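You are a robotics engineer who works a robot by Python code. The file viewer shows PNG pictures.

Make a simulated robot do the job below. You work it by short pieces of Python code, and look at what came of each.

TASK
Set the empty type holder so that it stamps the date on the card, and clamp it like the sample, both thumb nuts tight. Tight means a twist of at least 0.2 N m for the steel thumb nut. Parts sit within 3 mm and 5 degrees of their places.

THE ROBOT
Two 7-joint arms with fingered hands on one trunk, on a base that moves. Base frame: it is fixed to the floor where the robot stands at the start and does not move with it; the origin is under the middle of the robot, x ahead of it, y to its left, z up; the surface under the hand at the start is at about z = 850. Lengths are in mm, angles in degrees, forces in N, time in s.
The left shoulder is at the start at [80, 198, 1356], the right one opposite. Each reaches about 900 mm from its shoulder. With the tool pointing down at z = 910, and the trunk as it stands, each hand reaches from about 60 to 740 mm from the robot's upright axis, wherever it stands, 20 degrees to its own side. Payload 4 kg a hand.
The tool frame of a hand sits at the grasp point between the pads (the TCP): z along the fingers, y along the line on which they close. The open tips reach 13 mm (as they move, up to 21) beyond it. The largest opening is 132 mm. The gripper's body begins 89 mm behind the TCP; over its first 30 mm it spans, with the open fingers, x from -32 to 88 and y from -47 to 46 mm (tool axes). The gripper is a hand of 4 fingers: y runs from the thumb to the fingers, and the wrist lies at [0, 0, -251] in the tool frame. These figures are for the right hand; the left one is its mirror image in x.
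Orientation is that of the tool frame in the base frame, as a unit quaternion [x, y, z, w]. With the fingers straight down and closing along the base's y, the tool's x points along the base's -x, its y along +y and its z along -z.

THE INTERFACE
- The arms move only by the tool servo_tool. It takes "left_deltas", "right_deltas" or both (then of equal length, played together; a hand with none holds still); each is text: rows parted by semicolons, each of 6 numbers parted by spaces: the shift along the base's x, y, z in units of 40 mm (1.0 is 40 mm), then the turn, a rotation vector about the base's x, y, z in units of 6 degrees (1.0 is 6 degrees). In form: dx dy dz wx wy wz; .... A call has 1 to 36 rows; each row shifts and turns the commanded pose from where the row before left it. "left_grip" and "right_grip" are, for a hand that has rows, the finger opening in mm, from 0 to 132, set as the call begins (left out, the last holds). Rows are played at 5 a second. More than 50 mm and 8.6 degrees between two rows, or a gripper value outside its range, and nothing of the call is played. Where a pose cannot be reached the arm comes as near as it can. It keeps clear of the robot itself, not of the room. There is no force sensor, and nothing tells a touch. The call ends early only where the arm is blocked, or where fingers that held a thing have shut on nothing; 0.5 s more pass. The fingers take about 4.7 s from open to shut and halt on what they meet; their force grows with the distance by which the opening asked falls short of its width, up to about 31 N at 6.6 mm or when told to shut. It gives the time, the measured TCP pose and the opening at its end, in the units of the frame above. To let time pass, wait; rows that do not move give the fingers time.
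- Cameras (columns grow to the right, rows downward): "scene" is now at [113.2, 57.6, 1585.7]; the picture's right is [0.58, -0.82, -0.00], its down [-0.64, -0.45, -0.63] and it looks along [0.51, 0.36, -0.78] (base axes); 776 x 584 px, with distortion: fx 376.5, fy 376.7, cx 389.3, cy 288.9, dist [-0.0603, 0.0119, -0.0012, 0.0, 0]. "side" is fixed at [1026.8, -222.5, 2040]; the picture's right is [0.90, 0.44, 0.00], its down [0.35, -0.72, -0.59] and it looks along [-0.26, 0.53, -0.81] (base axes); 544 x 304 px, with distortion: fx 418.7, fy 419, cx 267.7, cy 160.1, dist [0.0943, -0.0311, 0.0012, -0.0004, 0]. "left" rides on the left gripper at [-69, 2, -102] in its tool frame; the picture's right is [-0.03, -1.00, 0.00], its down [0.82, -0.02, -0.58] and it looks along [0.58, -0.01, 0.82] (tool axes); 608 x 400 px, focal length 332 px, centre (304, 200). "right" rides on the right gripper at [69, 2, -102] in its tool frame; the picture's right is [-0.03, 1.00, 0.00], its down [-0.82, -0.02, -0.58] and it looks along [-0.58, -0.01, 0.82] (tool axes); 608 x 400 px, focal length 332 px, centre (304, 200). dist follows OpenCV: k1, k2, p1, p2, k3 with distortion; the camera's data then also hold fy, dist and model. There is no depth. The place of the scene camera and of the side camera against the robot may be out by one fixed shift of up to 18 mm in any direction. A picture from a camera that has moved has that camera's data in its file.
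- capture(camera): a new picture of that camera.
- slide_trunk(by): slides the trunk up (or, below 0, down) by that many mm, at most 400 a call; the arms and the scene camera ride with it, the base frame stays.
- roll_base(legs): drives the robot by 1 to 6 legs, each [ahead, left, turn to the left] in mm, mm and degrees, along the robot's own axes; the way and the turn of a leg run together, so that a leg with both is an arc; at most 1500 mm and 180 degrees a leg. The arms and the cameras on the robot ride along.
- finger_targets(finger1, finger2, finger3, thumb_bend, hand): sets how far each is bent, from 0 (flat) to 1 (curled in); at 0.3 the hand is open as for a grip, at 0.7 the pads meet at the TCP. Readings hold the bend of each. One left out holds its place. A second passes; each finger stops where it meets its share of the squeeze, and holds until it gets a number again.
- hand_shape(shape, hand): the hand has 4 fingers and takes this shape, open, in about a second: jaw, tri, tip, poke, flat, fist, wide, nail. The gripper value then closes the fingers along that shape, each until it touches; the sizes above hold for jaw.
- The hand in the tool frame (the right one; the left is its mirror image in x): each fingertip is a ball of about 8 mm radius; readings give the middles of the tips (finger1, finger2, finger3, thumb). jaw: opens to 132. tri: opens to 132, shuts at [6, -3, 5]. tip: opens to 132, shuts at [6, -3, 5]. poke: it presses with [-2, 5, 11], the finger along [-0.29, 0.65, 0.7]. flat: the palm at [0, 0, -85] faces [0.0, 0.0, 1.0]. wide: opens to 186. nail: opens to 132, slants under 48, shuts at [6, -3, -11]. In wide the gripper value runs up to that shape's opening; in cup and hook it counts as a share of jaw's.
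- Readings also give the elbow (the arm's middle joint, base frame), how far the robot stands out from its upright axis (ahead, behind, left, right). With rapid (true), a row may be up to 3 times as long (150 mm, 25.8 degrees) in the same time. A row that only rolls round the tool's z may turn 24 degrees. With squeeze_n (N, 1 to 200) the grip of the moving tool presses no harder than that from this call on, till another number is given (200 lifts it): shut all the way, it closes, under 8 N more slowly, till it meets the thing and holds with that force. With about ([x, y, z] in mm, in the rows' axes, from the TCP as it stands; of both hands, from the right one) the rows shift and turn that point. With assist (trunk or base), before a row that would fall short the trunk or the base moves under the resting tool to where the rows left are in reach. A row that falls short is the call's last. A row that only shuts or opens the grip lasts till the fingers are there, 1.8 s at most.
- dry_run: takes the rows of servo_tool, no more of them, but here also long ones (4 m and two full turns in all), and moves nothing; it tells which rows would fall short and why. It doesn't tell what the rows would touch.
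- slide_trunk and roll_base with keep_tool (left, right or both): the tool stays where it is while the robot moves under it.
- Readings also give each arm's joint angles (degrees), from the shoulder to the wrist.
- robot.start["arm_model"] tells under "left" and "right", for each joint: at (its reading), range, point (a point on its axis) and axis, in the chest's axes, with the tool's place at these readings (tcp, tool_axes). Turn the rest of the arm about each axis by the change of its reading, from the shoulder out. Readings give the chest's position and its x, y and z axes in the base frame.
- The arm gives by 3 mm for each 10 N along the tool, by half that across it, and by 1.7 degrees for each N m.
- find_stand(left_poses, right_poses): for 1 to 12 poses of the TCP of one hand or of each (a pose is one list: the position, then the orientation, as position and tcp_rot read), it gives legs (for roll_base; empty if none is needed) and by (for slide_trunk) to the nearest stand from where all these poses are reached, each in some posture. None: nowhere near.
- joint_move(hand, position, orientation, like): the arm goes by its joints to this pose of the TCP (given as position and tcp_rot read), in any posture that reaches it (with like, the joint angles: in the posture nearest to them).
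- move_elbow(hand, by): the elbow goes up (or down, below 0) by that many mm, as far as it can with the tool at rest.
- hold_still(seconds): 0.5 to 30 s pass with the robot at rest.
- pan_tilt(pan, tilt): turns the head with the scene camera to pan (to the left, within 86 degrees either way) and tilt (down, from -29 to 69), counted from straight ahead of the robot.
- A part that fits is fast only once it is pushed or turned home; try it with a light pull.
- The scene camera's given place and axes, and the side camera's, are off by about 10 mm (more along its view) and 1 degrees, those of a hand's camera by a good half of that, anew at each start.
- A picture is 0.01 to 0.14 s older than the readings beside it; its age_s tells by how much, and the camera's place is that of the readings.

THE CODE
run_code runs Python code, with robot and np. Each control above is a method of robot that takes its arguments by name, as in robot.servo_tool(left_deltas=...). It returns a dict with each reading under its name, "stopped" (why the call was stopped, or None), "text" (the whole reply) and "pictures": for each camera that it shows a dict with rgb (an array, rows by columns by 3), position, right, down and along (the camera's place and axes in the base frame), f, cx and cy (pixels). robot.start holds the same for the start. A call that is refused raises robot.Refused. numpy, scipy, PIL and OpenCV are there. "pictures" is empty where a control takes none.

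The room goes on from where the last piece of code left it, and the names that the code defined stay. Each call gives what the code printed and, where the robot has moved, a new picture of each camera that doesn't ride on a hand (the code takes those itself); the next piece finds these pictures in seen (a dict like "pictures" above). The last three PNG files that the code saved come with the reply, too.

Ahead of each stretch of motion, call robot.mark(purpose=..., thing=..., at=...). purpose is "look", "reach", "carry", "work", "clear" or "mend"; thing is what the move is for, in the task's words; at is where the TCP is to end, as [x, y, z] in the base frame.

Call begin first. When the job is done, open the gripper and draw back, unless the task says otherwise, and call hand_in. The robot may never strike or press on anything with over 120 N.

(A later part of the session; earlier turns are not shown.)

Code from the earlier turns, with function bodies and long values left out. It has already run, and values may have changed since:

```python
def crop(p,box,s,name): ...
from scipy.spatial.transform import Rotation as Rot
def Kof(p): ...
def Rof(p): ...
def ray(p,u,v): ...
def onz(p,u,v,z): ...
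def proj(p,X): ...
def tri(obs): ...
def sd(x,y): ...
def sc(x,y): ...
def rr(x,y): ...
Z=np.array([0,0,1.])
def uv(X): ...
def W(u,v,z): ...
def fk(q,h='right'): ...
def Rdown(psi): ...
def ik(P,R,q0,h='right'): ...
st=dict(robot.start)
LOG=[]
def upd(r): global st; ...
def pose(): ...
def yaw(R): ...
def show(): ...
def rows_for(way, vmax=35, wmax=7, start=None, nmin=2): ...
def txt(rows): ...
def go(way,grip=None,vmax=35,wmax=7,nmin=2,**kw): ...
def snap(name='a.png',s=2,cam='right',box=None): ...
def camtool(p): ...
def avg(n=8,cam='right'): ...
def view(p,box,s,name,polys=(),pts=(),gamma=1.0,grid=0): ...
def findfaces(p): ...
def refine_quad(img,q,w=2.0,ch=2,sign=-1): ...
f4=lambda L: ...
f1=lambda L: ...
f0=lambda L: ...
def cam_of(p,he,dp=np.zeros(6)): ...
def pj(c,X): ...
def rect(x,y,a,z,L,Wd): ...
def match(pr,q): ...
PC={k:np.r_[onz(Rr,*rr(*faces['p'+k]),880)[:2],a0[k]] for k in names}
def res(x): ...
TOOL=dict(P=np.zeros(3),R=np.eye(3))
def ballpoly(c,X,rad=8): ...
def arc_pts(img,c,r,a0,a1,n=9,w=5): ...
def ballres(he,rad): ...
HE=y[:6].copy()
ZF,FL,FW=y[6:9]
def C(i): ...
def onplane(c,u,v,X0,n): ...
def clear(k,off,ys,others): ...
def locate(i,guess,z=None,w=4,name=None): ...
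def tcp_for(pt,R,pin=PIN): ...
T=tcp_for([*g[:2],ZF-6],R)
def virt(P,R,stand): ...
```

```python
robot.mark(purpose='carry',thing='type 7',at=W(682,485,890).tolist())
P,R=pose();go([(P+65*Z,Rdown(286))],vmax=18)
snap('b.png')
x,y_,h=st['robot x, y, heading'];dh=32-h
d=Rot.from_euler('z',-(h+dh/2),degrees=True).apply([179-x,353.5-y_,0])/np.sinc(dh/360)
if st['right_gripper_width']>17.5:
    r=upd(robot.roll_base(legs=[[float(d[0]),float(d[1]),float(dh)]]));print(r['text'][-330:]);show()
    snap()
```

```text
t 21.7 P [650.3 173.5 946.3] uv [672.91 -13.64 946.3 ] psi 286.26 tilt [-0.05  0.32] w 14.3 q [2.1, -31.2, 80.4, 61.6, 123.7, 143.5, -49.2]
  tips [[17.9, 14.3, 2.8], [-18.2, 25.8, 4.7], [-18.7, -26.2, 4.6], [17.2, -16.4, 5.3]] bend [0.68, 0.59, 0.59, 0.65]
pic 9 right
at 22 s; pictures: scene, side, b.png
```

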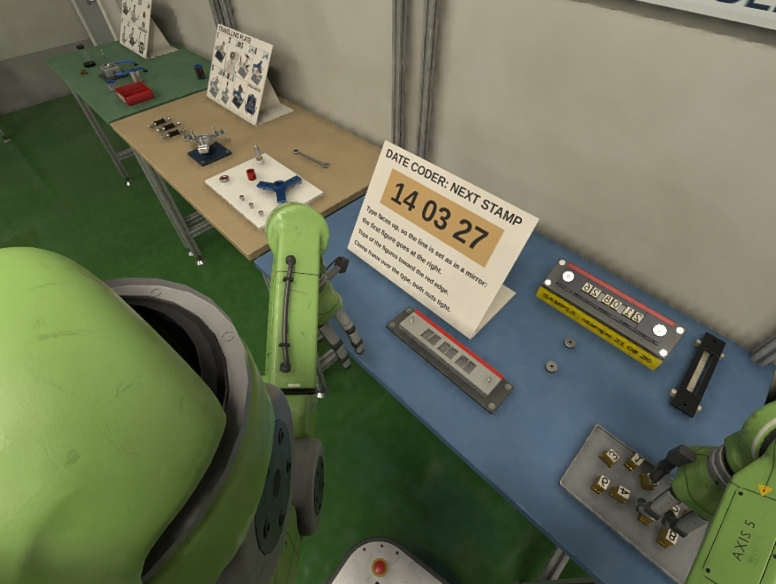

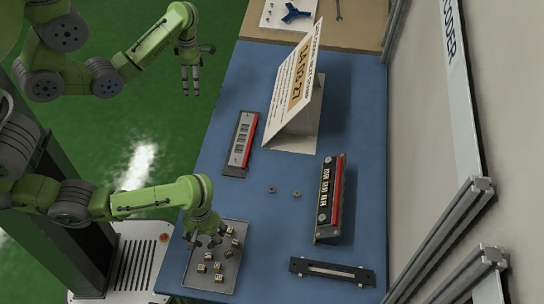

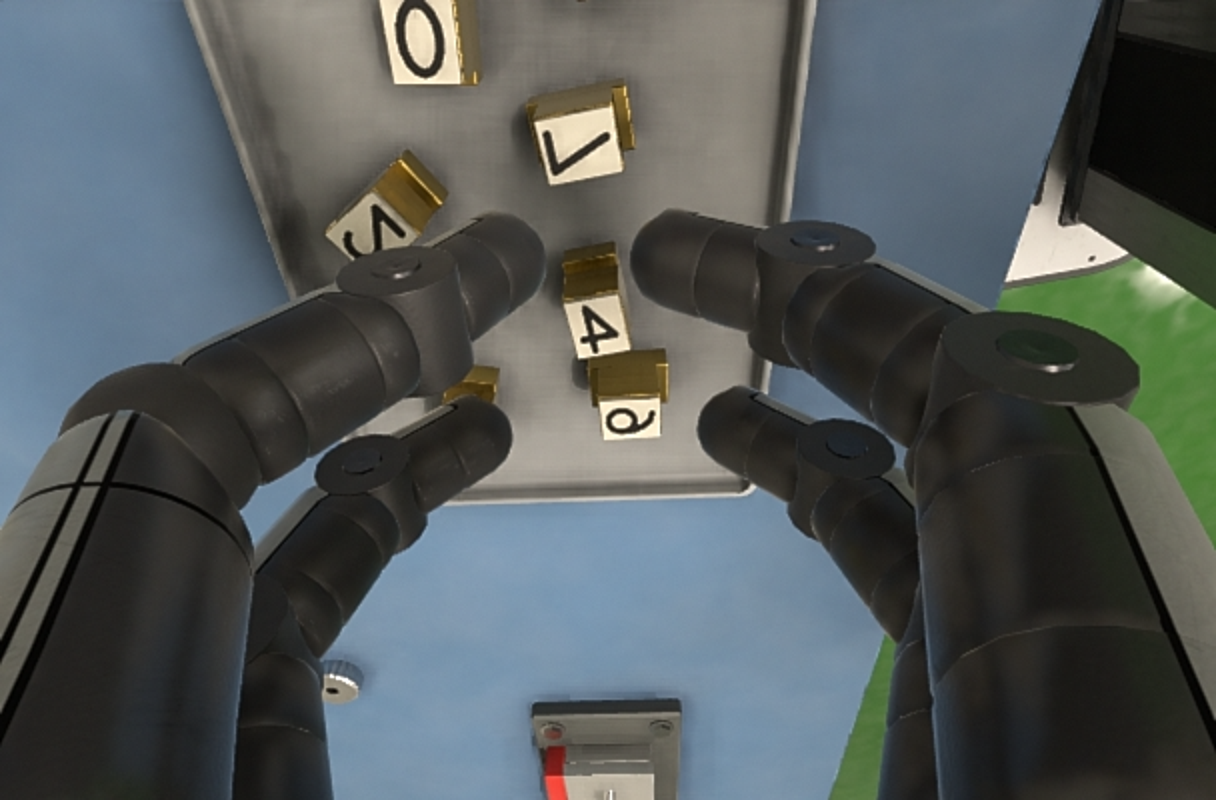

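```python
def guess_from(i,u2,v2,a): return np.r_[onz(C(i),u2/2-.5,v2/2-.5,ZF)[:2],a]
g,q=locate(9,guess_from(9,578,145,24),name='a.png');PC['7']=g
for k in '46': locate(9,PC[k],w=3)
def clear2(k,dpsi,off,ys,others):
    x,y_,a=PC[k];R=Rdown(a+dpsi);out=[]
    for yy in ys:
        p=np.array([x,y_,0])+R@np.array([off,yy,0]);m=99
        for o in others:
            if o==k: continue
            d=Rot.from_euler('z',-PC[o][2],degrees=True).apply(p-np.r_[PC[o][:2],0])[:2]
            m=min(m,np.linalg.norm(np.maximum(np.abs(d)-[9.5,8],0))-8)
        out.append(m)
    return np.array(out).round()
left=set(PC);ys=np.array([-70,-60,-50,-38,-30,-26,-23,-19,-16,-12,-8,8,16,23,26,30,38]);print(ys)
for k in '723041':
    for dpsi in (-90,180): print(k,dpsi,'used',clear2(k,dpsi,0,[-26,-23,-20,20,23,26],left),'idle near',clear2(k,dpsi,36,ys,left))
    left.discard(k)
```

```text
loc [660.08 155.37  24.78] d [-0.53  0.43  0.78] rms 0.22 free z [660.04 155.82  24.78 880.49]
loc [644.47 201.87 -64.23] d [0.51 0.63 0.17] rms 0.20 free z [644.24 202.95 -64.23 880.24]
loc [627.07 230.95 197.65] d [ 0.44  0.54 -0.48] rms 0.44 free z [626.15 233.87 197.65 878.22]
[-70 -60 -50 -38 -30 -26 -23 -19 -16 -12  -8   8  16  23  26  30  38]
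7 -90 used [11. 10. 10. 20. 20. 20.] idle near [24. 17.  7. -5. -8. -8. -8. -8. -6. -2.  2. -8. -8. -8. -8. -4.  4.]
7 180 used [-1.  1.  3. 11.  8.  5.] idle near [20. 11.  3.  2.  2.  3.  4.  6.  8. 11. 14. 29. 32. 28. 27. 26. 25.]
2 -90 used [ 1.  3.  5. 14. 13. 11.] idle near [50. 43. 39. 36. 35. 36. 36. 37. 38. 38. 35. 21. 14.  9.  6.  3. -3.]
2 180 used [24. 24. 23. 10. 11. 11.] idle near [ 4. -1. -0. -0. -5. -8. -8. -8. -8. -5. -2. 11. 19. 17. 14. 10.  3.]
3 -90 used [13. 13. 13. 41. 43. 46.] idle near [ 3. -6. -8. -8. -0. -3. -3. -3. -2. -1. -0. 10. 17. 24. 27. 31. 39.]
3 180 used [12. 14. 17. 16. 16. 16.] idle near [40. 38. 36. 36. 38. 39. 41. 43. 44. 46. 49. 53. 52. 52. 52. 52. 51.]
0 -90 used [-4. -3. -1. 35. 37. 39.] idle near [39. 29. 19.  7. -1. -5. -8. -8. -8. -8. -8.  7. 15. 21. 24. 24. 16.]
0 180 used [ 2.  5.  7. 17. 17. 17.] idle near [29. 23. 18. 18. 19. 20. 21. 21. 22. 24. 26. 31. 28. 28. 27. 27. 26.]
4 -90 used [43. 40. 37. -3. -6. -8.] idle near [-1.  8. 18. 30. 38. 42. 45. 43. 41. 37. 34. 22. 17. 15. 15. 15. 16.]
4 180 used [22. 21. 20. 21. 22. 24.] idle near [49. 39. 29. 17. 10.  6.  3. -1. -4. -8. -8. -7.  1.  8. 11. 15. 23.]
1 -90 used [38. 41. 44. 83. 86. 89.] idle near [ 2.  8. 17. 29. 36. 40. 43. 47. 50. 54. 58. 74. 82. 88. 91. 95. 99.]
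1 180 used [64. 64. 63. 69. 70. 70.] idle near [99. 99. 99. 99. 99. 99. 99. 99. 99. 98. 99. 94. 86. 80. 77. 73. 66.]
at 22 s; pictures: a.png
```

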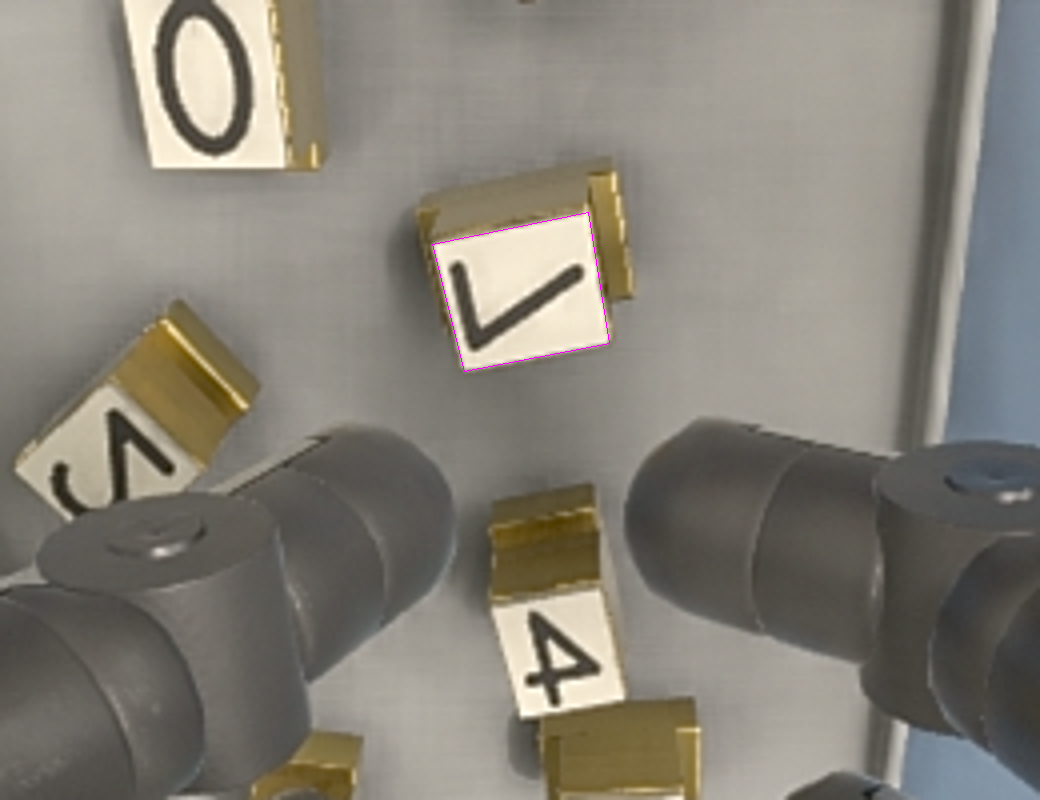

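```python
ZF=880.5;PIN=np.array([-18.2,0,5.])
g=np.array([660.04,155.82,24.78]);PC['7']=g
R=Rdown(g[2]-90);T=tcp_for([*g[:2],ZF-9],R,PIN)
robot.mark(purpose='mend',thing='type 7',at=T.tolist())
upd(robot.finger_targets(finger1=.45,thumb_bend=.4,hand='right'));show()
go([(T+27*Z,R)],vmax=10)
snap();g,q=locate(-1,PC['7'],name='b.png')
```

```text
t 22.7 P [650.4 173.6 946.1] uv [673.03 -13.57 946.1 ] psi 286.10 tilt [-0.11  0.23] w 90.2 q [2.1, -31.1, 80.4, 61.5, 123.7, 143.5, -49.1]
  tips [[18.2, 47.3, 4.8], [-18.2, 25.8, 4.7], [-18.7, -26.2, 4.6], [18.2, -56.5, 4.8]] bend [0.46, 0.59, 0.59, 0.43]
t 24.6 P [668.2 139.8 904.5] uv [680.76 -50.98 904.5 ] psi 294.81 tilt [ 0.25 -0.03] w 91.1 q [7.8, -28.9, 73.2, 61.3, 130.7, 133.5, -56.3]
  tips [[18.3, 49.3, 4.6], [-18.2, 25.8, 4.7], [-18.7, -26.2, 4.6], [18.2, -56.5, 4.8]] bend [0.45, 0.59, 0.59, 0.43]
pic 10 right
loc [659.95 156.83  25.01] d [-0.09  1.01  0.23] rms 0.10 free z [659.92 156.9   25.01 880.38]
at 25 s; pictures: scene, side, a.png, b.png
```

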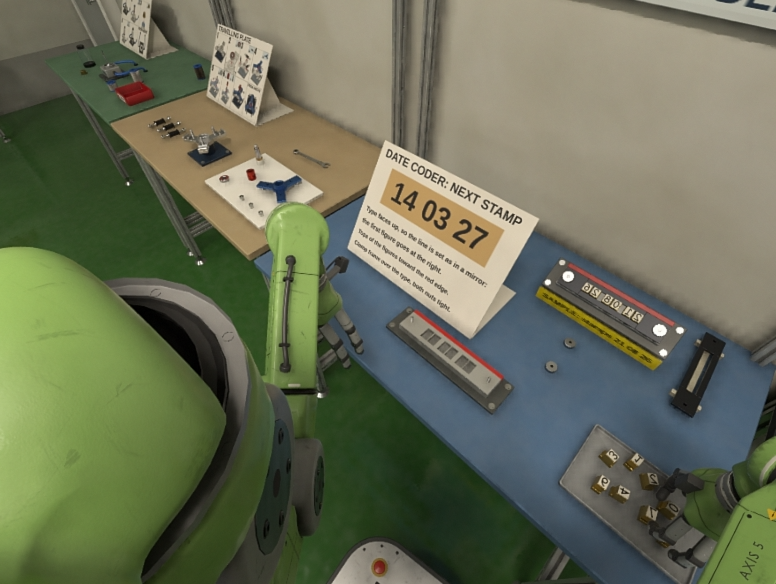

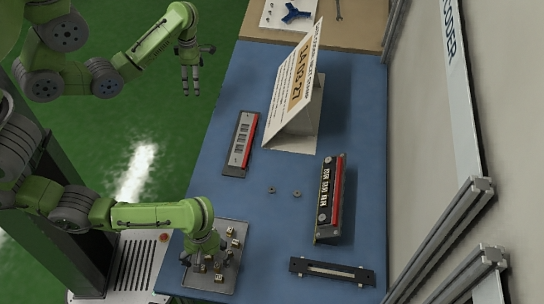

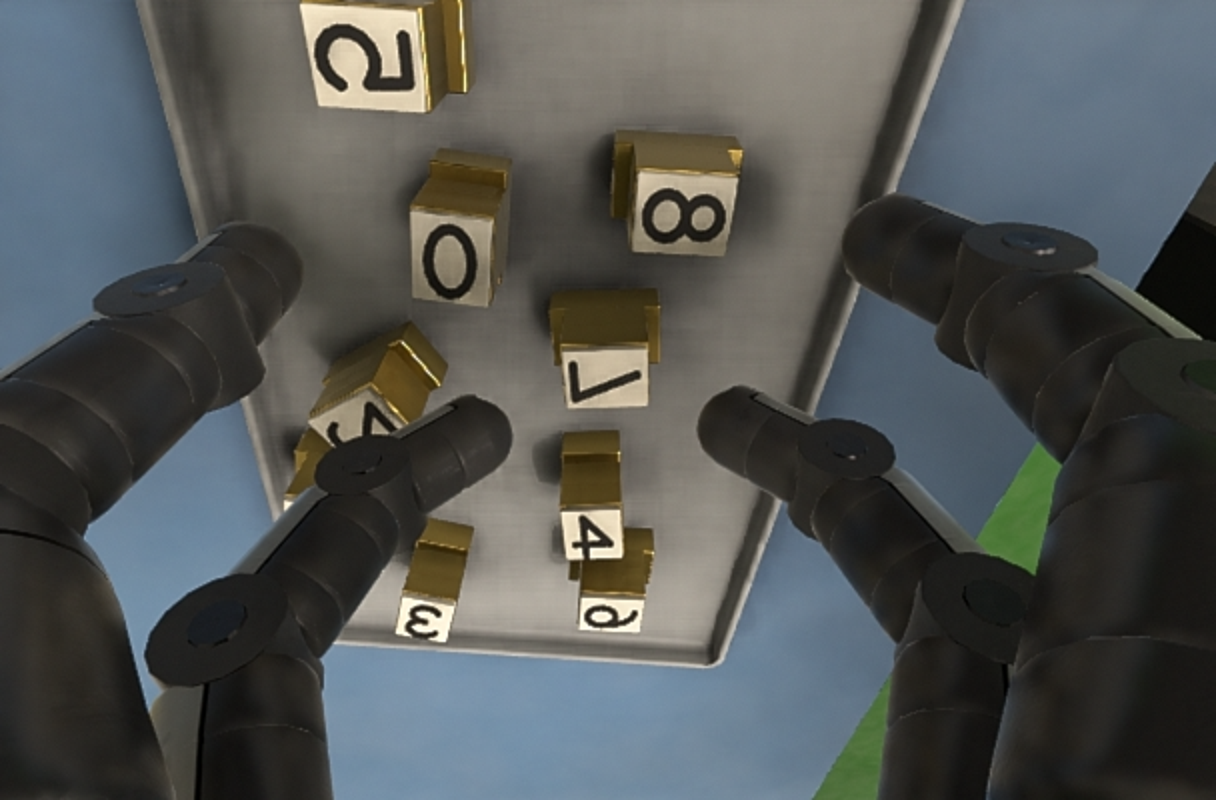

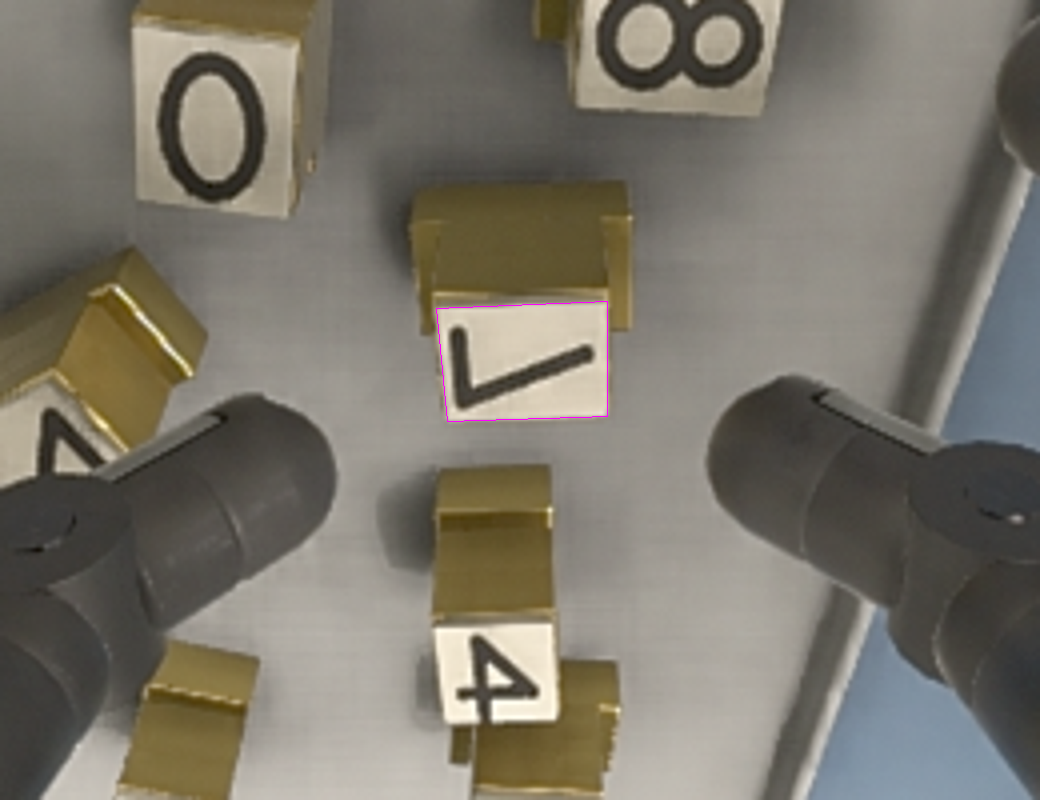

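```python
R=Rdown(g[2]-90);T=tcp_for([*g[:2],ZF-8.5],R,PIN)
go([(T,R)],vmax=10)
snap('c.png')
r=upd(robot.finger_targets(finger2=.7,finger3=.7,hand='right'));show()
snap()
view(LOG[-1],(210,140,390,270),7,'b.png',gamma=.7,polys=[ballpoly(cam_of(TOOL,HE),t) for t in LOG[-1]['tips']])
```

```text
t 25.7 P [666.9 139.9 876. ] uv [679.54 -50.53 876.  ] psi 294.81 tilt [ 0. -0.] w 91.1 q [7.8, -27.3, 68.0, 61.8, 134.0, 128.5, -53.0]
  tips [[18.3, 49.3, 4.6], [-18.2, 25.8, 4.7], [-18.7, -26.2, 4.6], [18.2, -56.5, 4.8]] bend [0.45, 0.59, 0.59, 0.43]
pic 11 right
t 27.0 P [667.7 139.2 877.3] uv [680.11 -51.42 877.3 ] psi 294.81 tilt [0.06 0.1 ] w 91.1 q [7.8, -27.3, 68.3, 61.8, 134.0, 128.7, -53.2]
  tips [[18.3, 49.3, 4.6], [-18.0, 14.9, 8.1], [-17.7, -14.9, 8.4], [18.2, -56.5, 4.8]] bend [0.45, 0.65, 0.65, 0.43]
pic 12 right
at 27 s; pictures: scene, side, c.png, a.png, b.png
```

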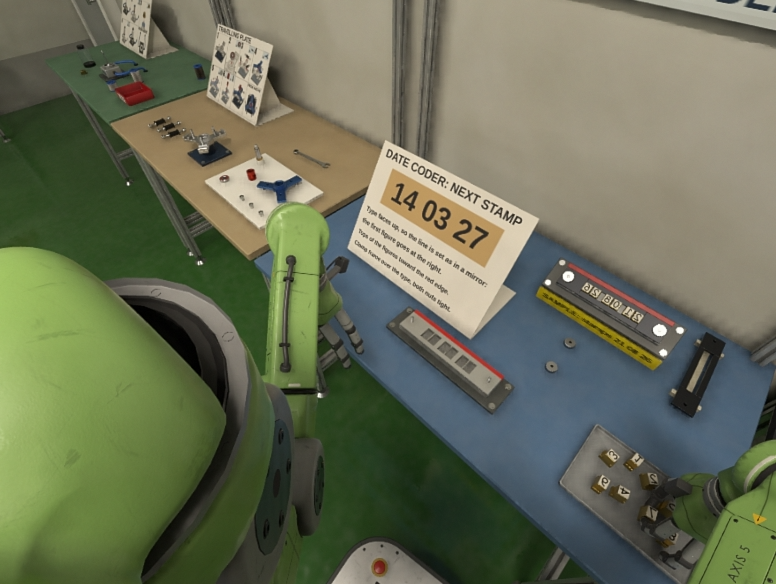

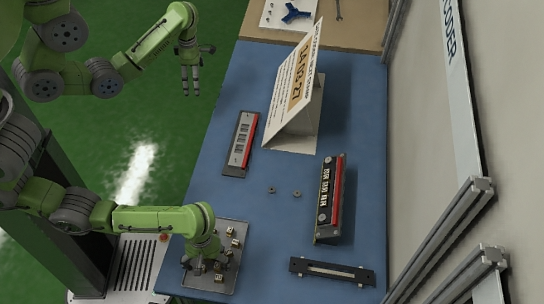

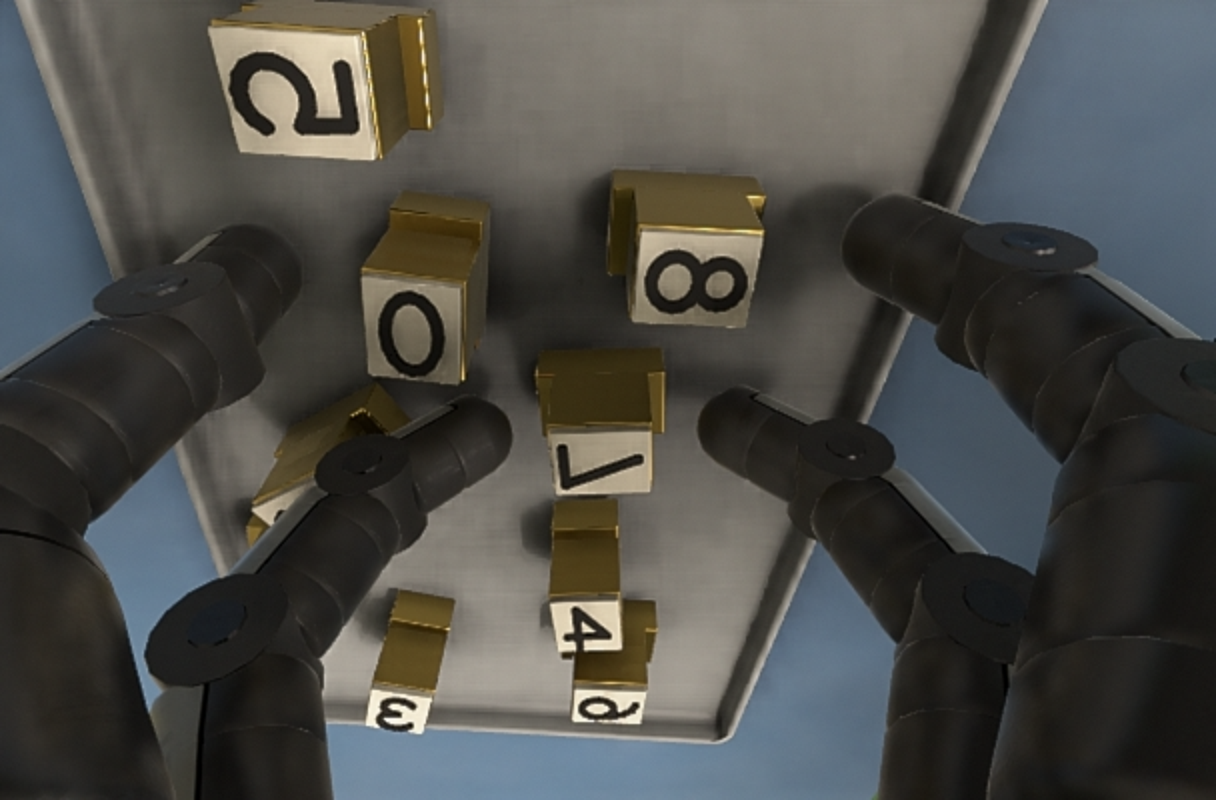

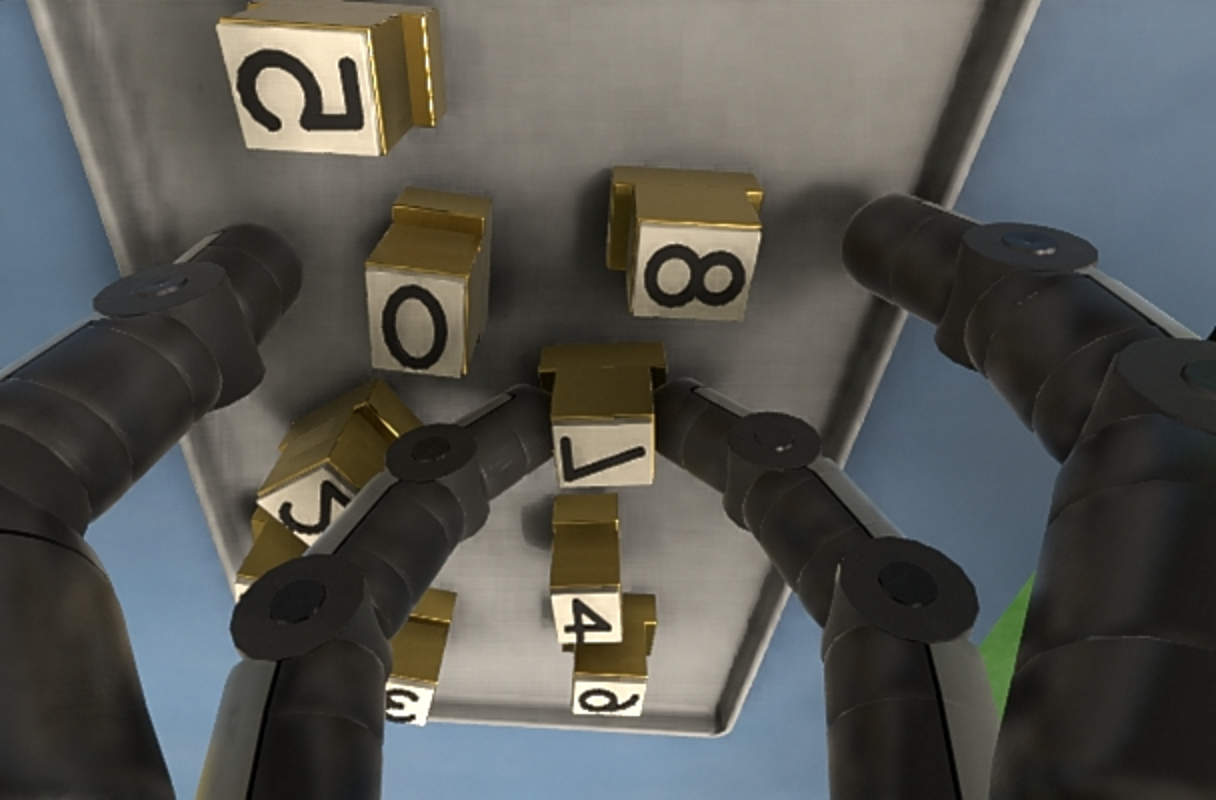

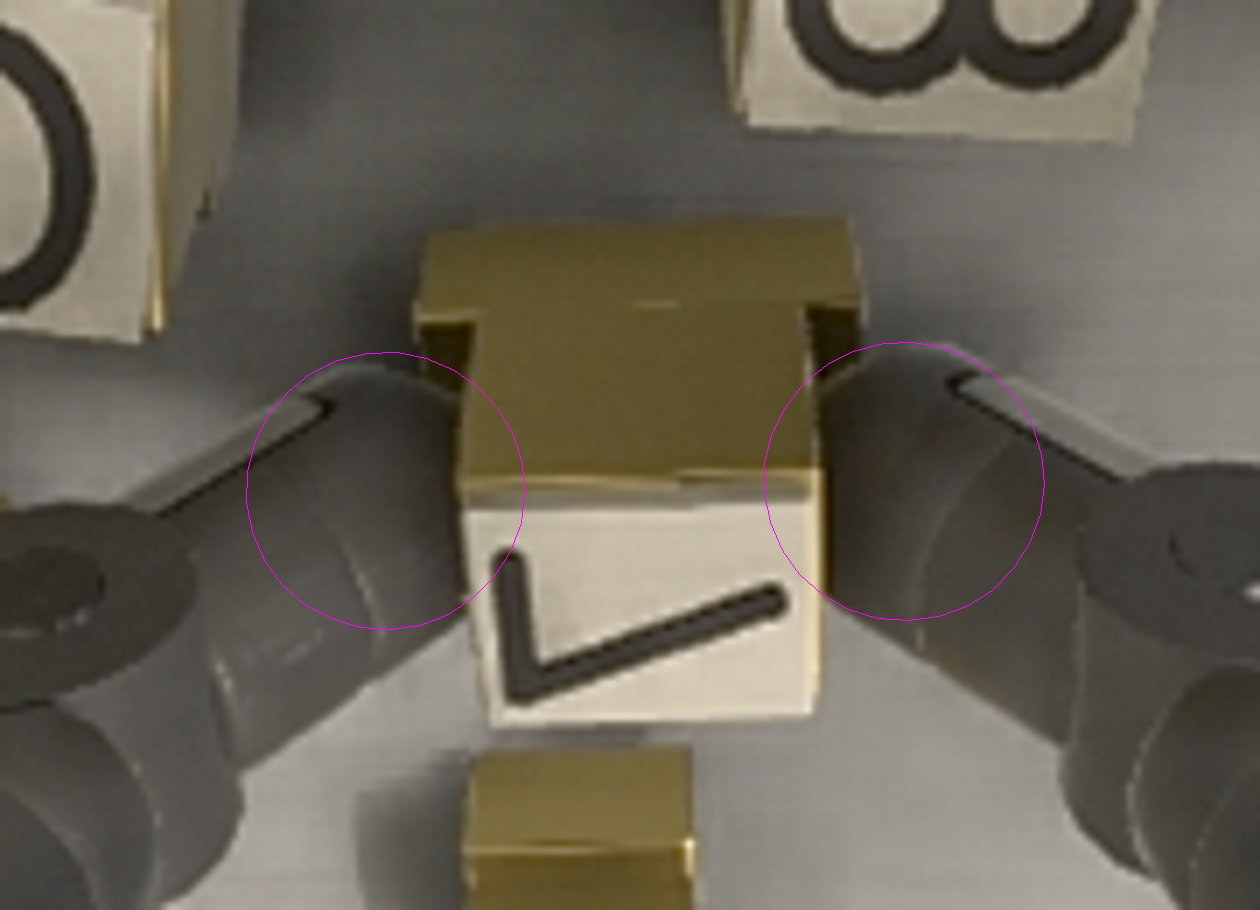

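```python
def gap(): t=np.array(st['right_fingertips']);return np.linalg.norm(t[1]-t[2])
robot.mark(purpose='carry',thing='type 7',at=W(682,450,890).tolist())
P,R=pose();go([(P+35*Z,R),(P+70*Z,Rdown(284))],vmax=12)
snap('b.png');print(gap())
if gap()>28:
    x,y_,h=st['robot x, y, heading'];dh=32-h
    d=Rot.from_euler('z',-(h+dh/2),degrees=True).apply([179-x,353.5-y_,0])/np.sinc(dh/360)
    r=upd(robot.roll_base(legs=[[float(d[0]),float(d[1]),float(dh)]]));print(r['text'][-330:]);show()
    snap()
```

```text
t 28.8 P [667.3 140.5 945.3] uv [680.09 -50.06 945.3 ] psi 284.22 tilt [-0.07 -0.09] w 91.1 q [7.7, -29.6, 79.9, 60.2, 123.3, 143.6, -53.0]
  tips [[18.3, 49.3, 4.6], [-18.0, 14.9, 8.1], [-17.7, -14.9, 8.4], [18.2, -56.5, 4.8]] bend [0.45, 0.65, 0.65, 0.43]
pic 13 right
29.80301998120325
 -53.1]
right_elbow: [412.1, 257.2, 1124.9]
trunk travel left (down, up): [-756.0, 84.0]
robot x, y, heading: [180.9, 350.3, 32.3]
stands out: [518.0, 275.0, 483.0, 336.0]
chest position: [179.1, 362.5, 1346.5]
chest axes: [[0.8439, 0.5365, -0.0043], [-0.5365, 0.8439, -0.0062], [0.0003, 0.0075, 1.0]]
head pan, tilt: [35.2, 50.9]
t 30.8 P [684.7 385.4 946.8] uv [764.72 180.41 946.8 ] psi 291.19 tilt [-0.23 -0.54] w 91.1 q [8.0, -31.0, 82.3, 59.1, 123.5, 143.3, -53.1]
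  tips [[18.3, 49.3, 4.6], [-18.0, 14.9, 8.1], [-17.7, -14.9, 8.4], [18.2, -56.5, 4.8]] bend [0.45, 0.65, 0.65, 0.43]
pic 14 right
at 31 s; pictures: scene, side, b.png, a.png
```

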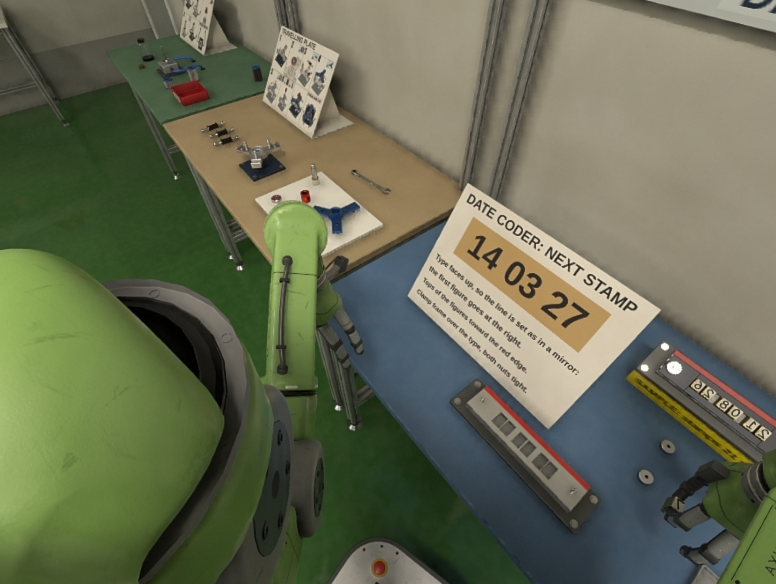

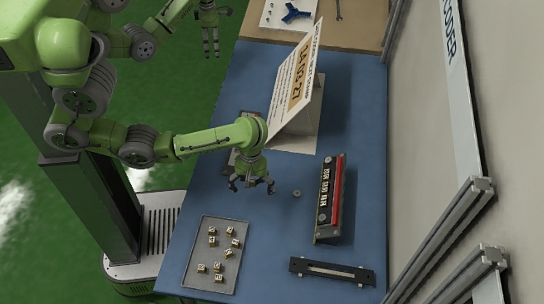

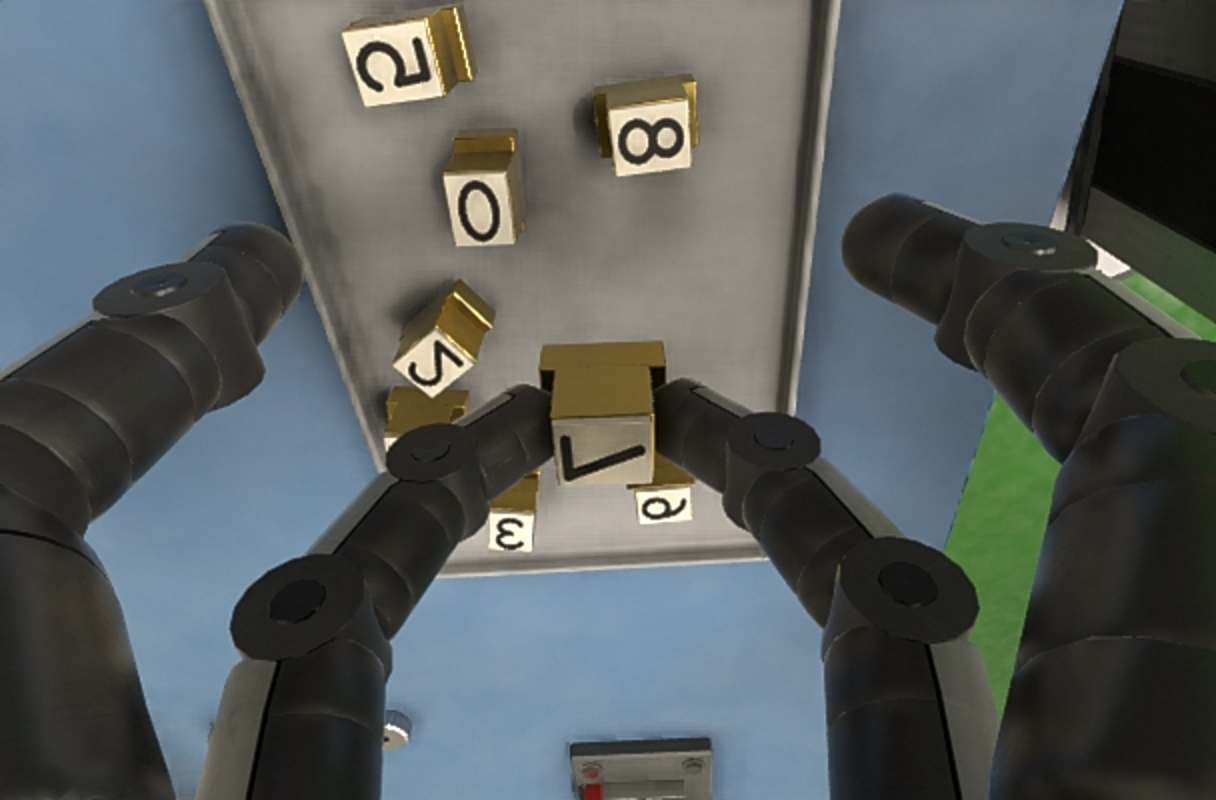

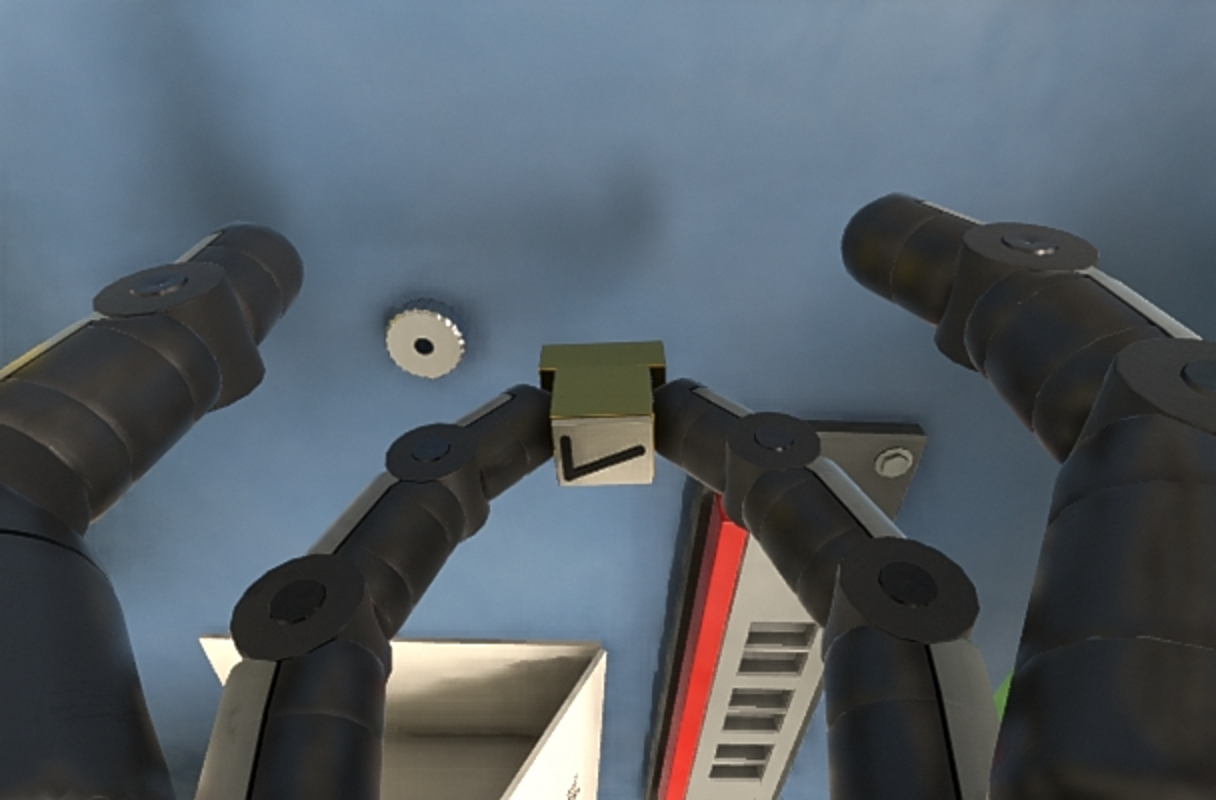

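```python
S4=seen['scene'];c=C(14)
def h2(x,y): return (x/2-.5,y/2-.5)
print('card foot',uv(onz(c,*h2(606,650),850)),uv(onz(c,*h2(600,798),850)),'nut',uv(onz(c,*h2(424,346),860)))
print('baseplate corner',uv(onz(c,*h2(922,424),850)),uv(onz(C(13),*h2(710,738),850)),tri([(c,*h2(922,424)),(C(13),*h2(710,738)),(C(9),*h2(678,699))]))
view(LOG[14],(310,230,450,400),7,'a.png',gamma=.8)
crop(S4,(440,370,610,540),7,'b.png')
for z in (865,870,875): print(z,[uv(onz(c,*h2(*q),z))[:2] for q in [(781,635),(772,664),(760,698),(753,722),(742,752),(736,771)]])
```

```text
card foot [752.15 406.03 850.  ] [748.5  560.26 850.  ] nut [819.46 230.05 860.  ]
baseplate corner [641.43 261.65 850.  ] [643.14 263.8  850.  ] (array([546.42, 427.72, 852.49]), [0.51, 0.23, 0.47])
865 [array([675.93, 369.92]), array([675.72, 391.92]), array([676.16, 420.26]), array([675.75, 442.11]), array([676.39, 471.97]), array([676.29, 492.49])]
870 [array([678.46, 362.95]), array([678.25, 384.33]), array([678.68, 411.89]), array([678.28, 433.14]), array([678.9 , 462.17]), array([678.81, 482.12])]
875 [array([680.98, 355.97]), array([680.78, 376.75]), array([681.19, 403.52]), array([680.81, 424.17]), array([681.41, 452.37]), array([681.32, 471.76])]
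at 31 s; pictures: a.png, b.png
```

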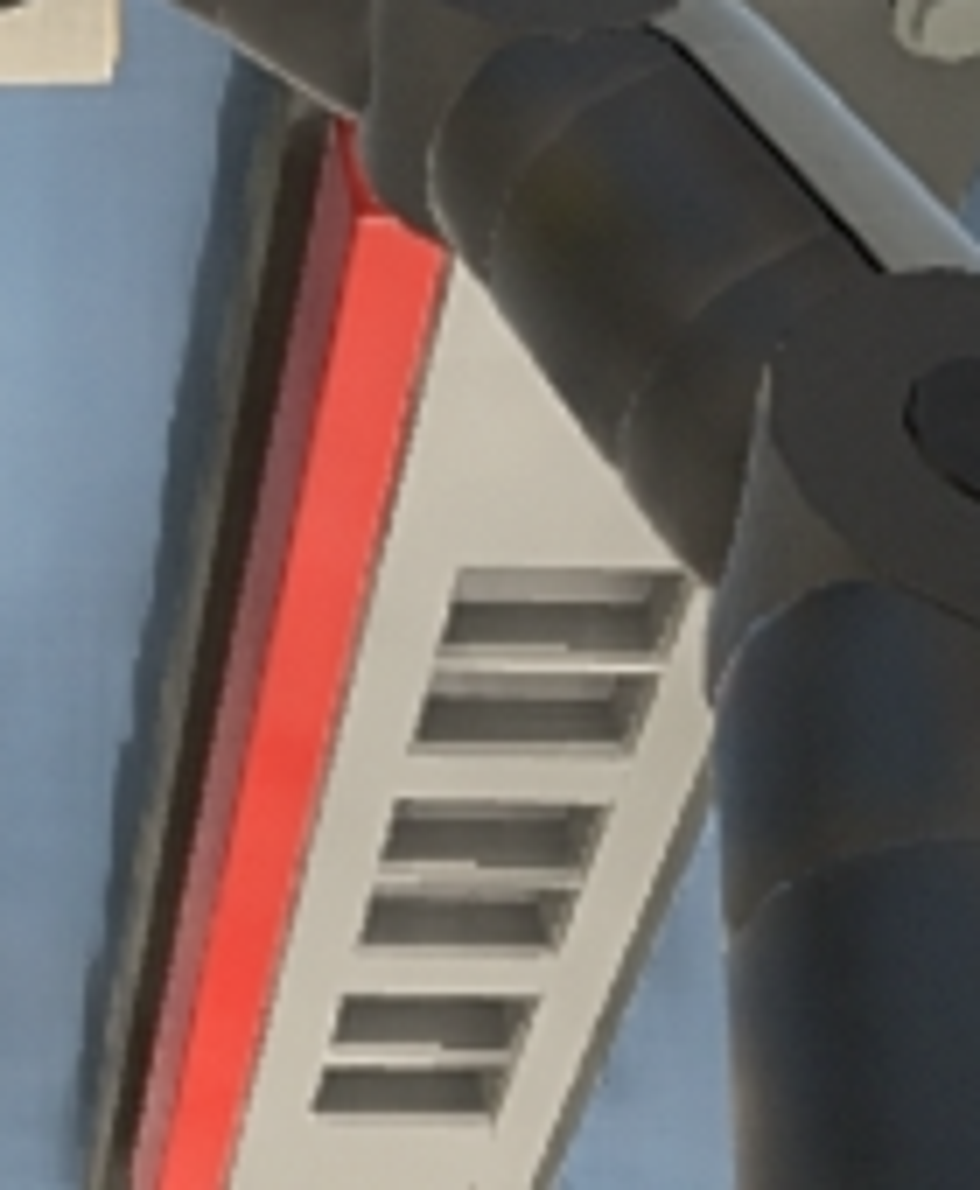

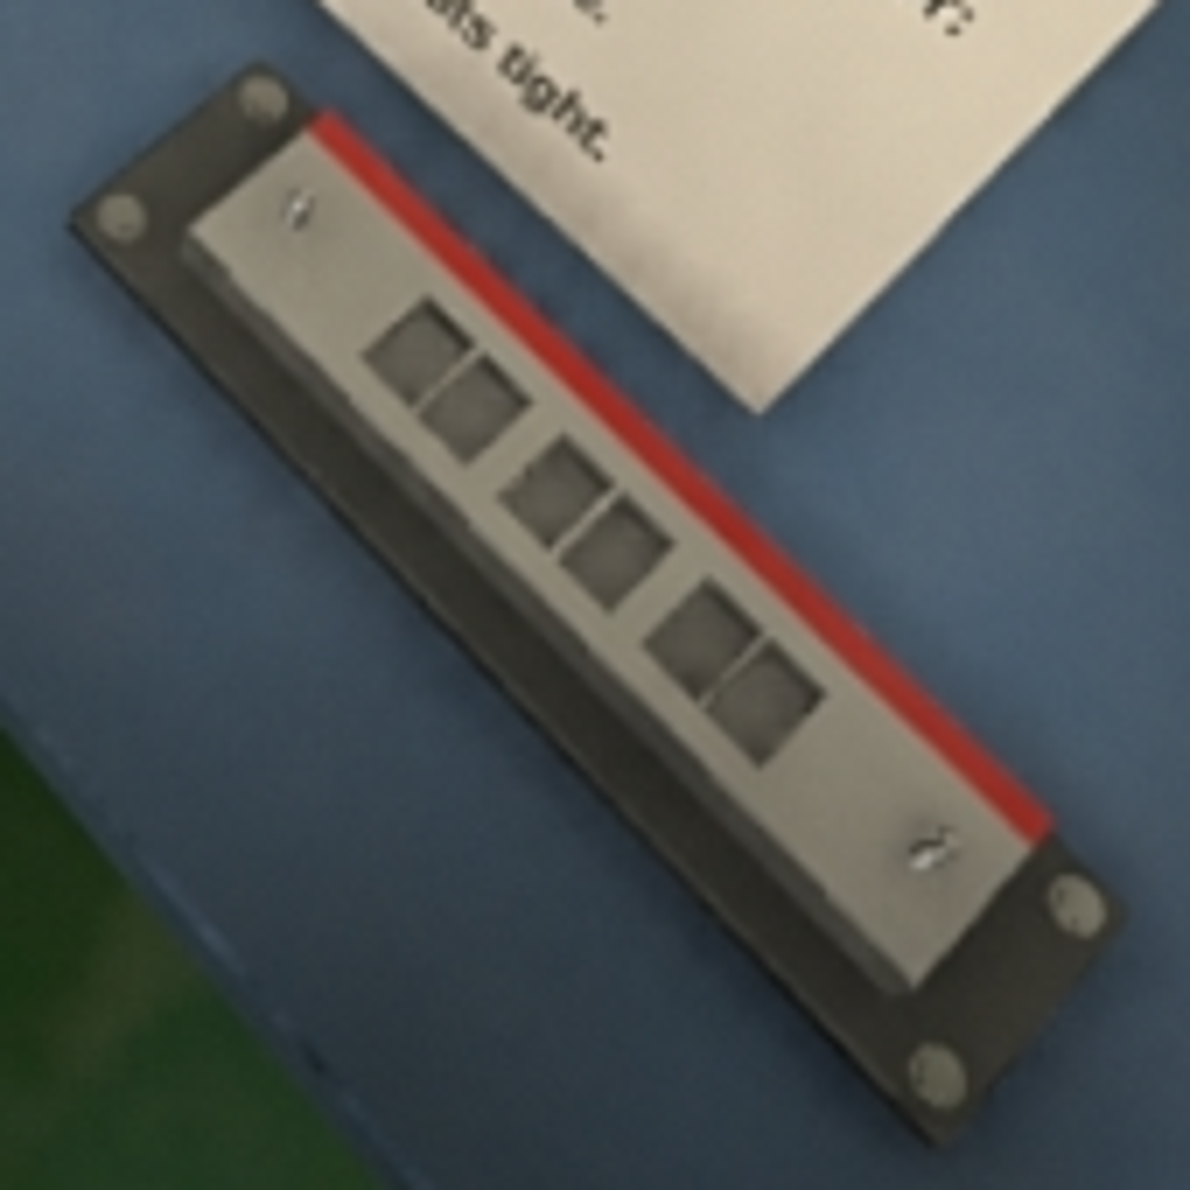

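```python
RH=Rdown(286.0)
go([(W(690,350,944),RH),(W(681.3,440,925),RH),(W(681.3,453.6,915),RH)],vmax=28)
snap()
view(LOG[-1],(190,0,410,260),5,'b.png',gamma=.8)
```

```text
t 33.8 P [526.8 623.3 914.6] uv [678.99 452.76 914.6 ] psi 286.10 tilt [0.02 0.41] w 91.1 q [-33.5, -8.2, 58.1, 58.7, 127.4, 138.3, -3.0]
  tips [[18.3, 49.3, 4.6], [-18.0, 14.9, 8.1], [-17.7, -14.9, 8.4], [18.2, -56.5, 4.8]] bend [0.45, 0.65, 0.65, 0.43]
pic 15 right
at 34 s; pictures: scene, side, a.png, b.png
```

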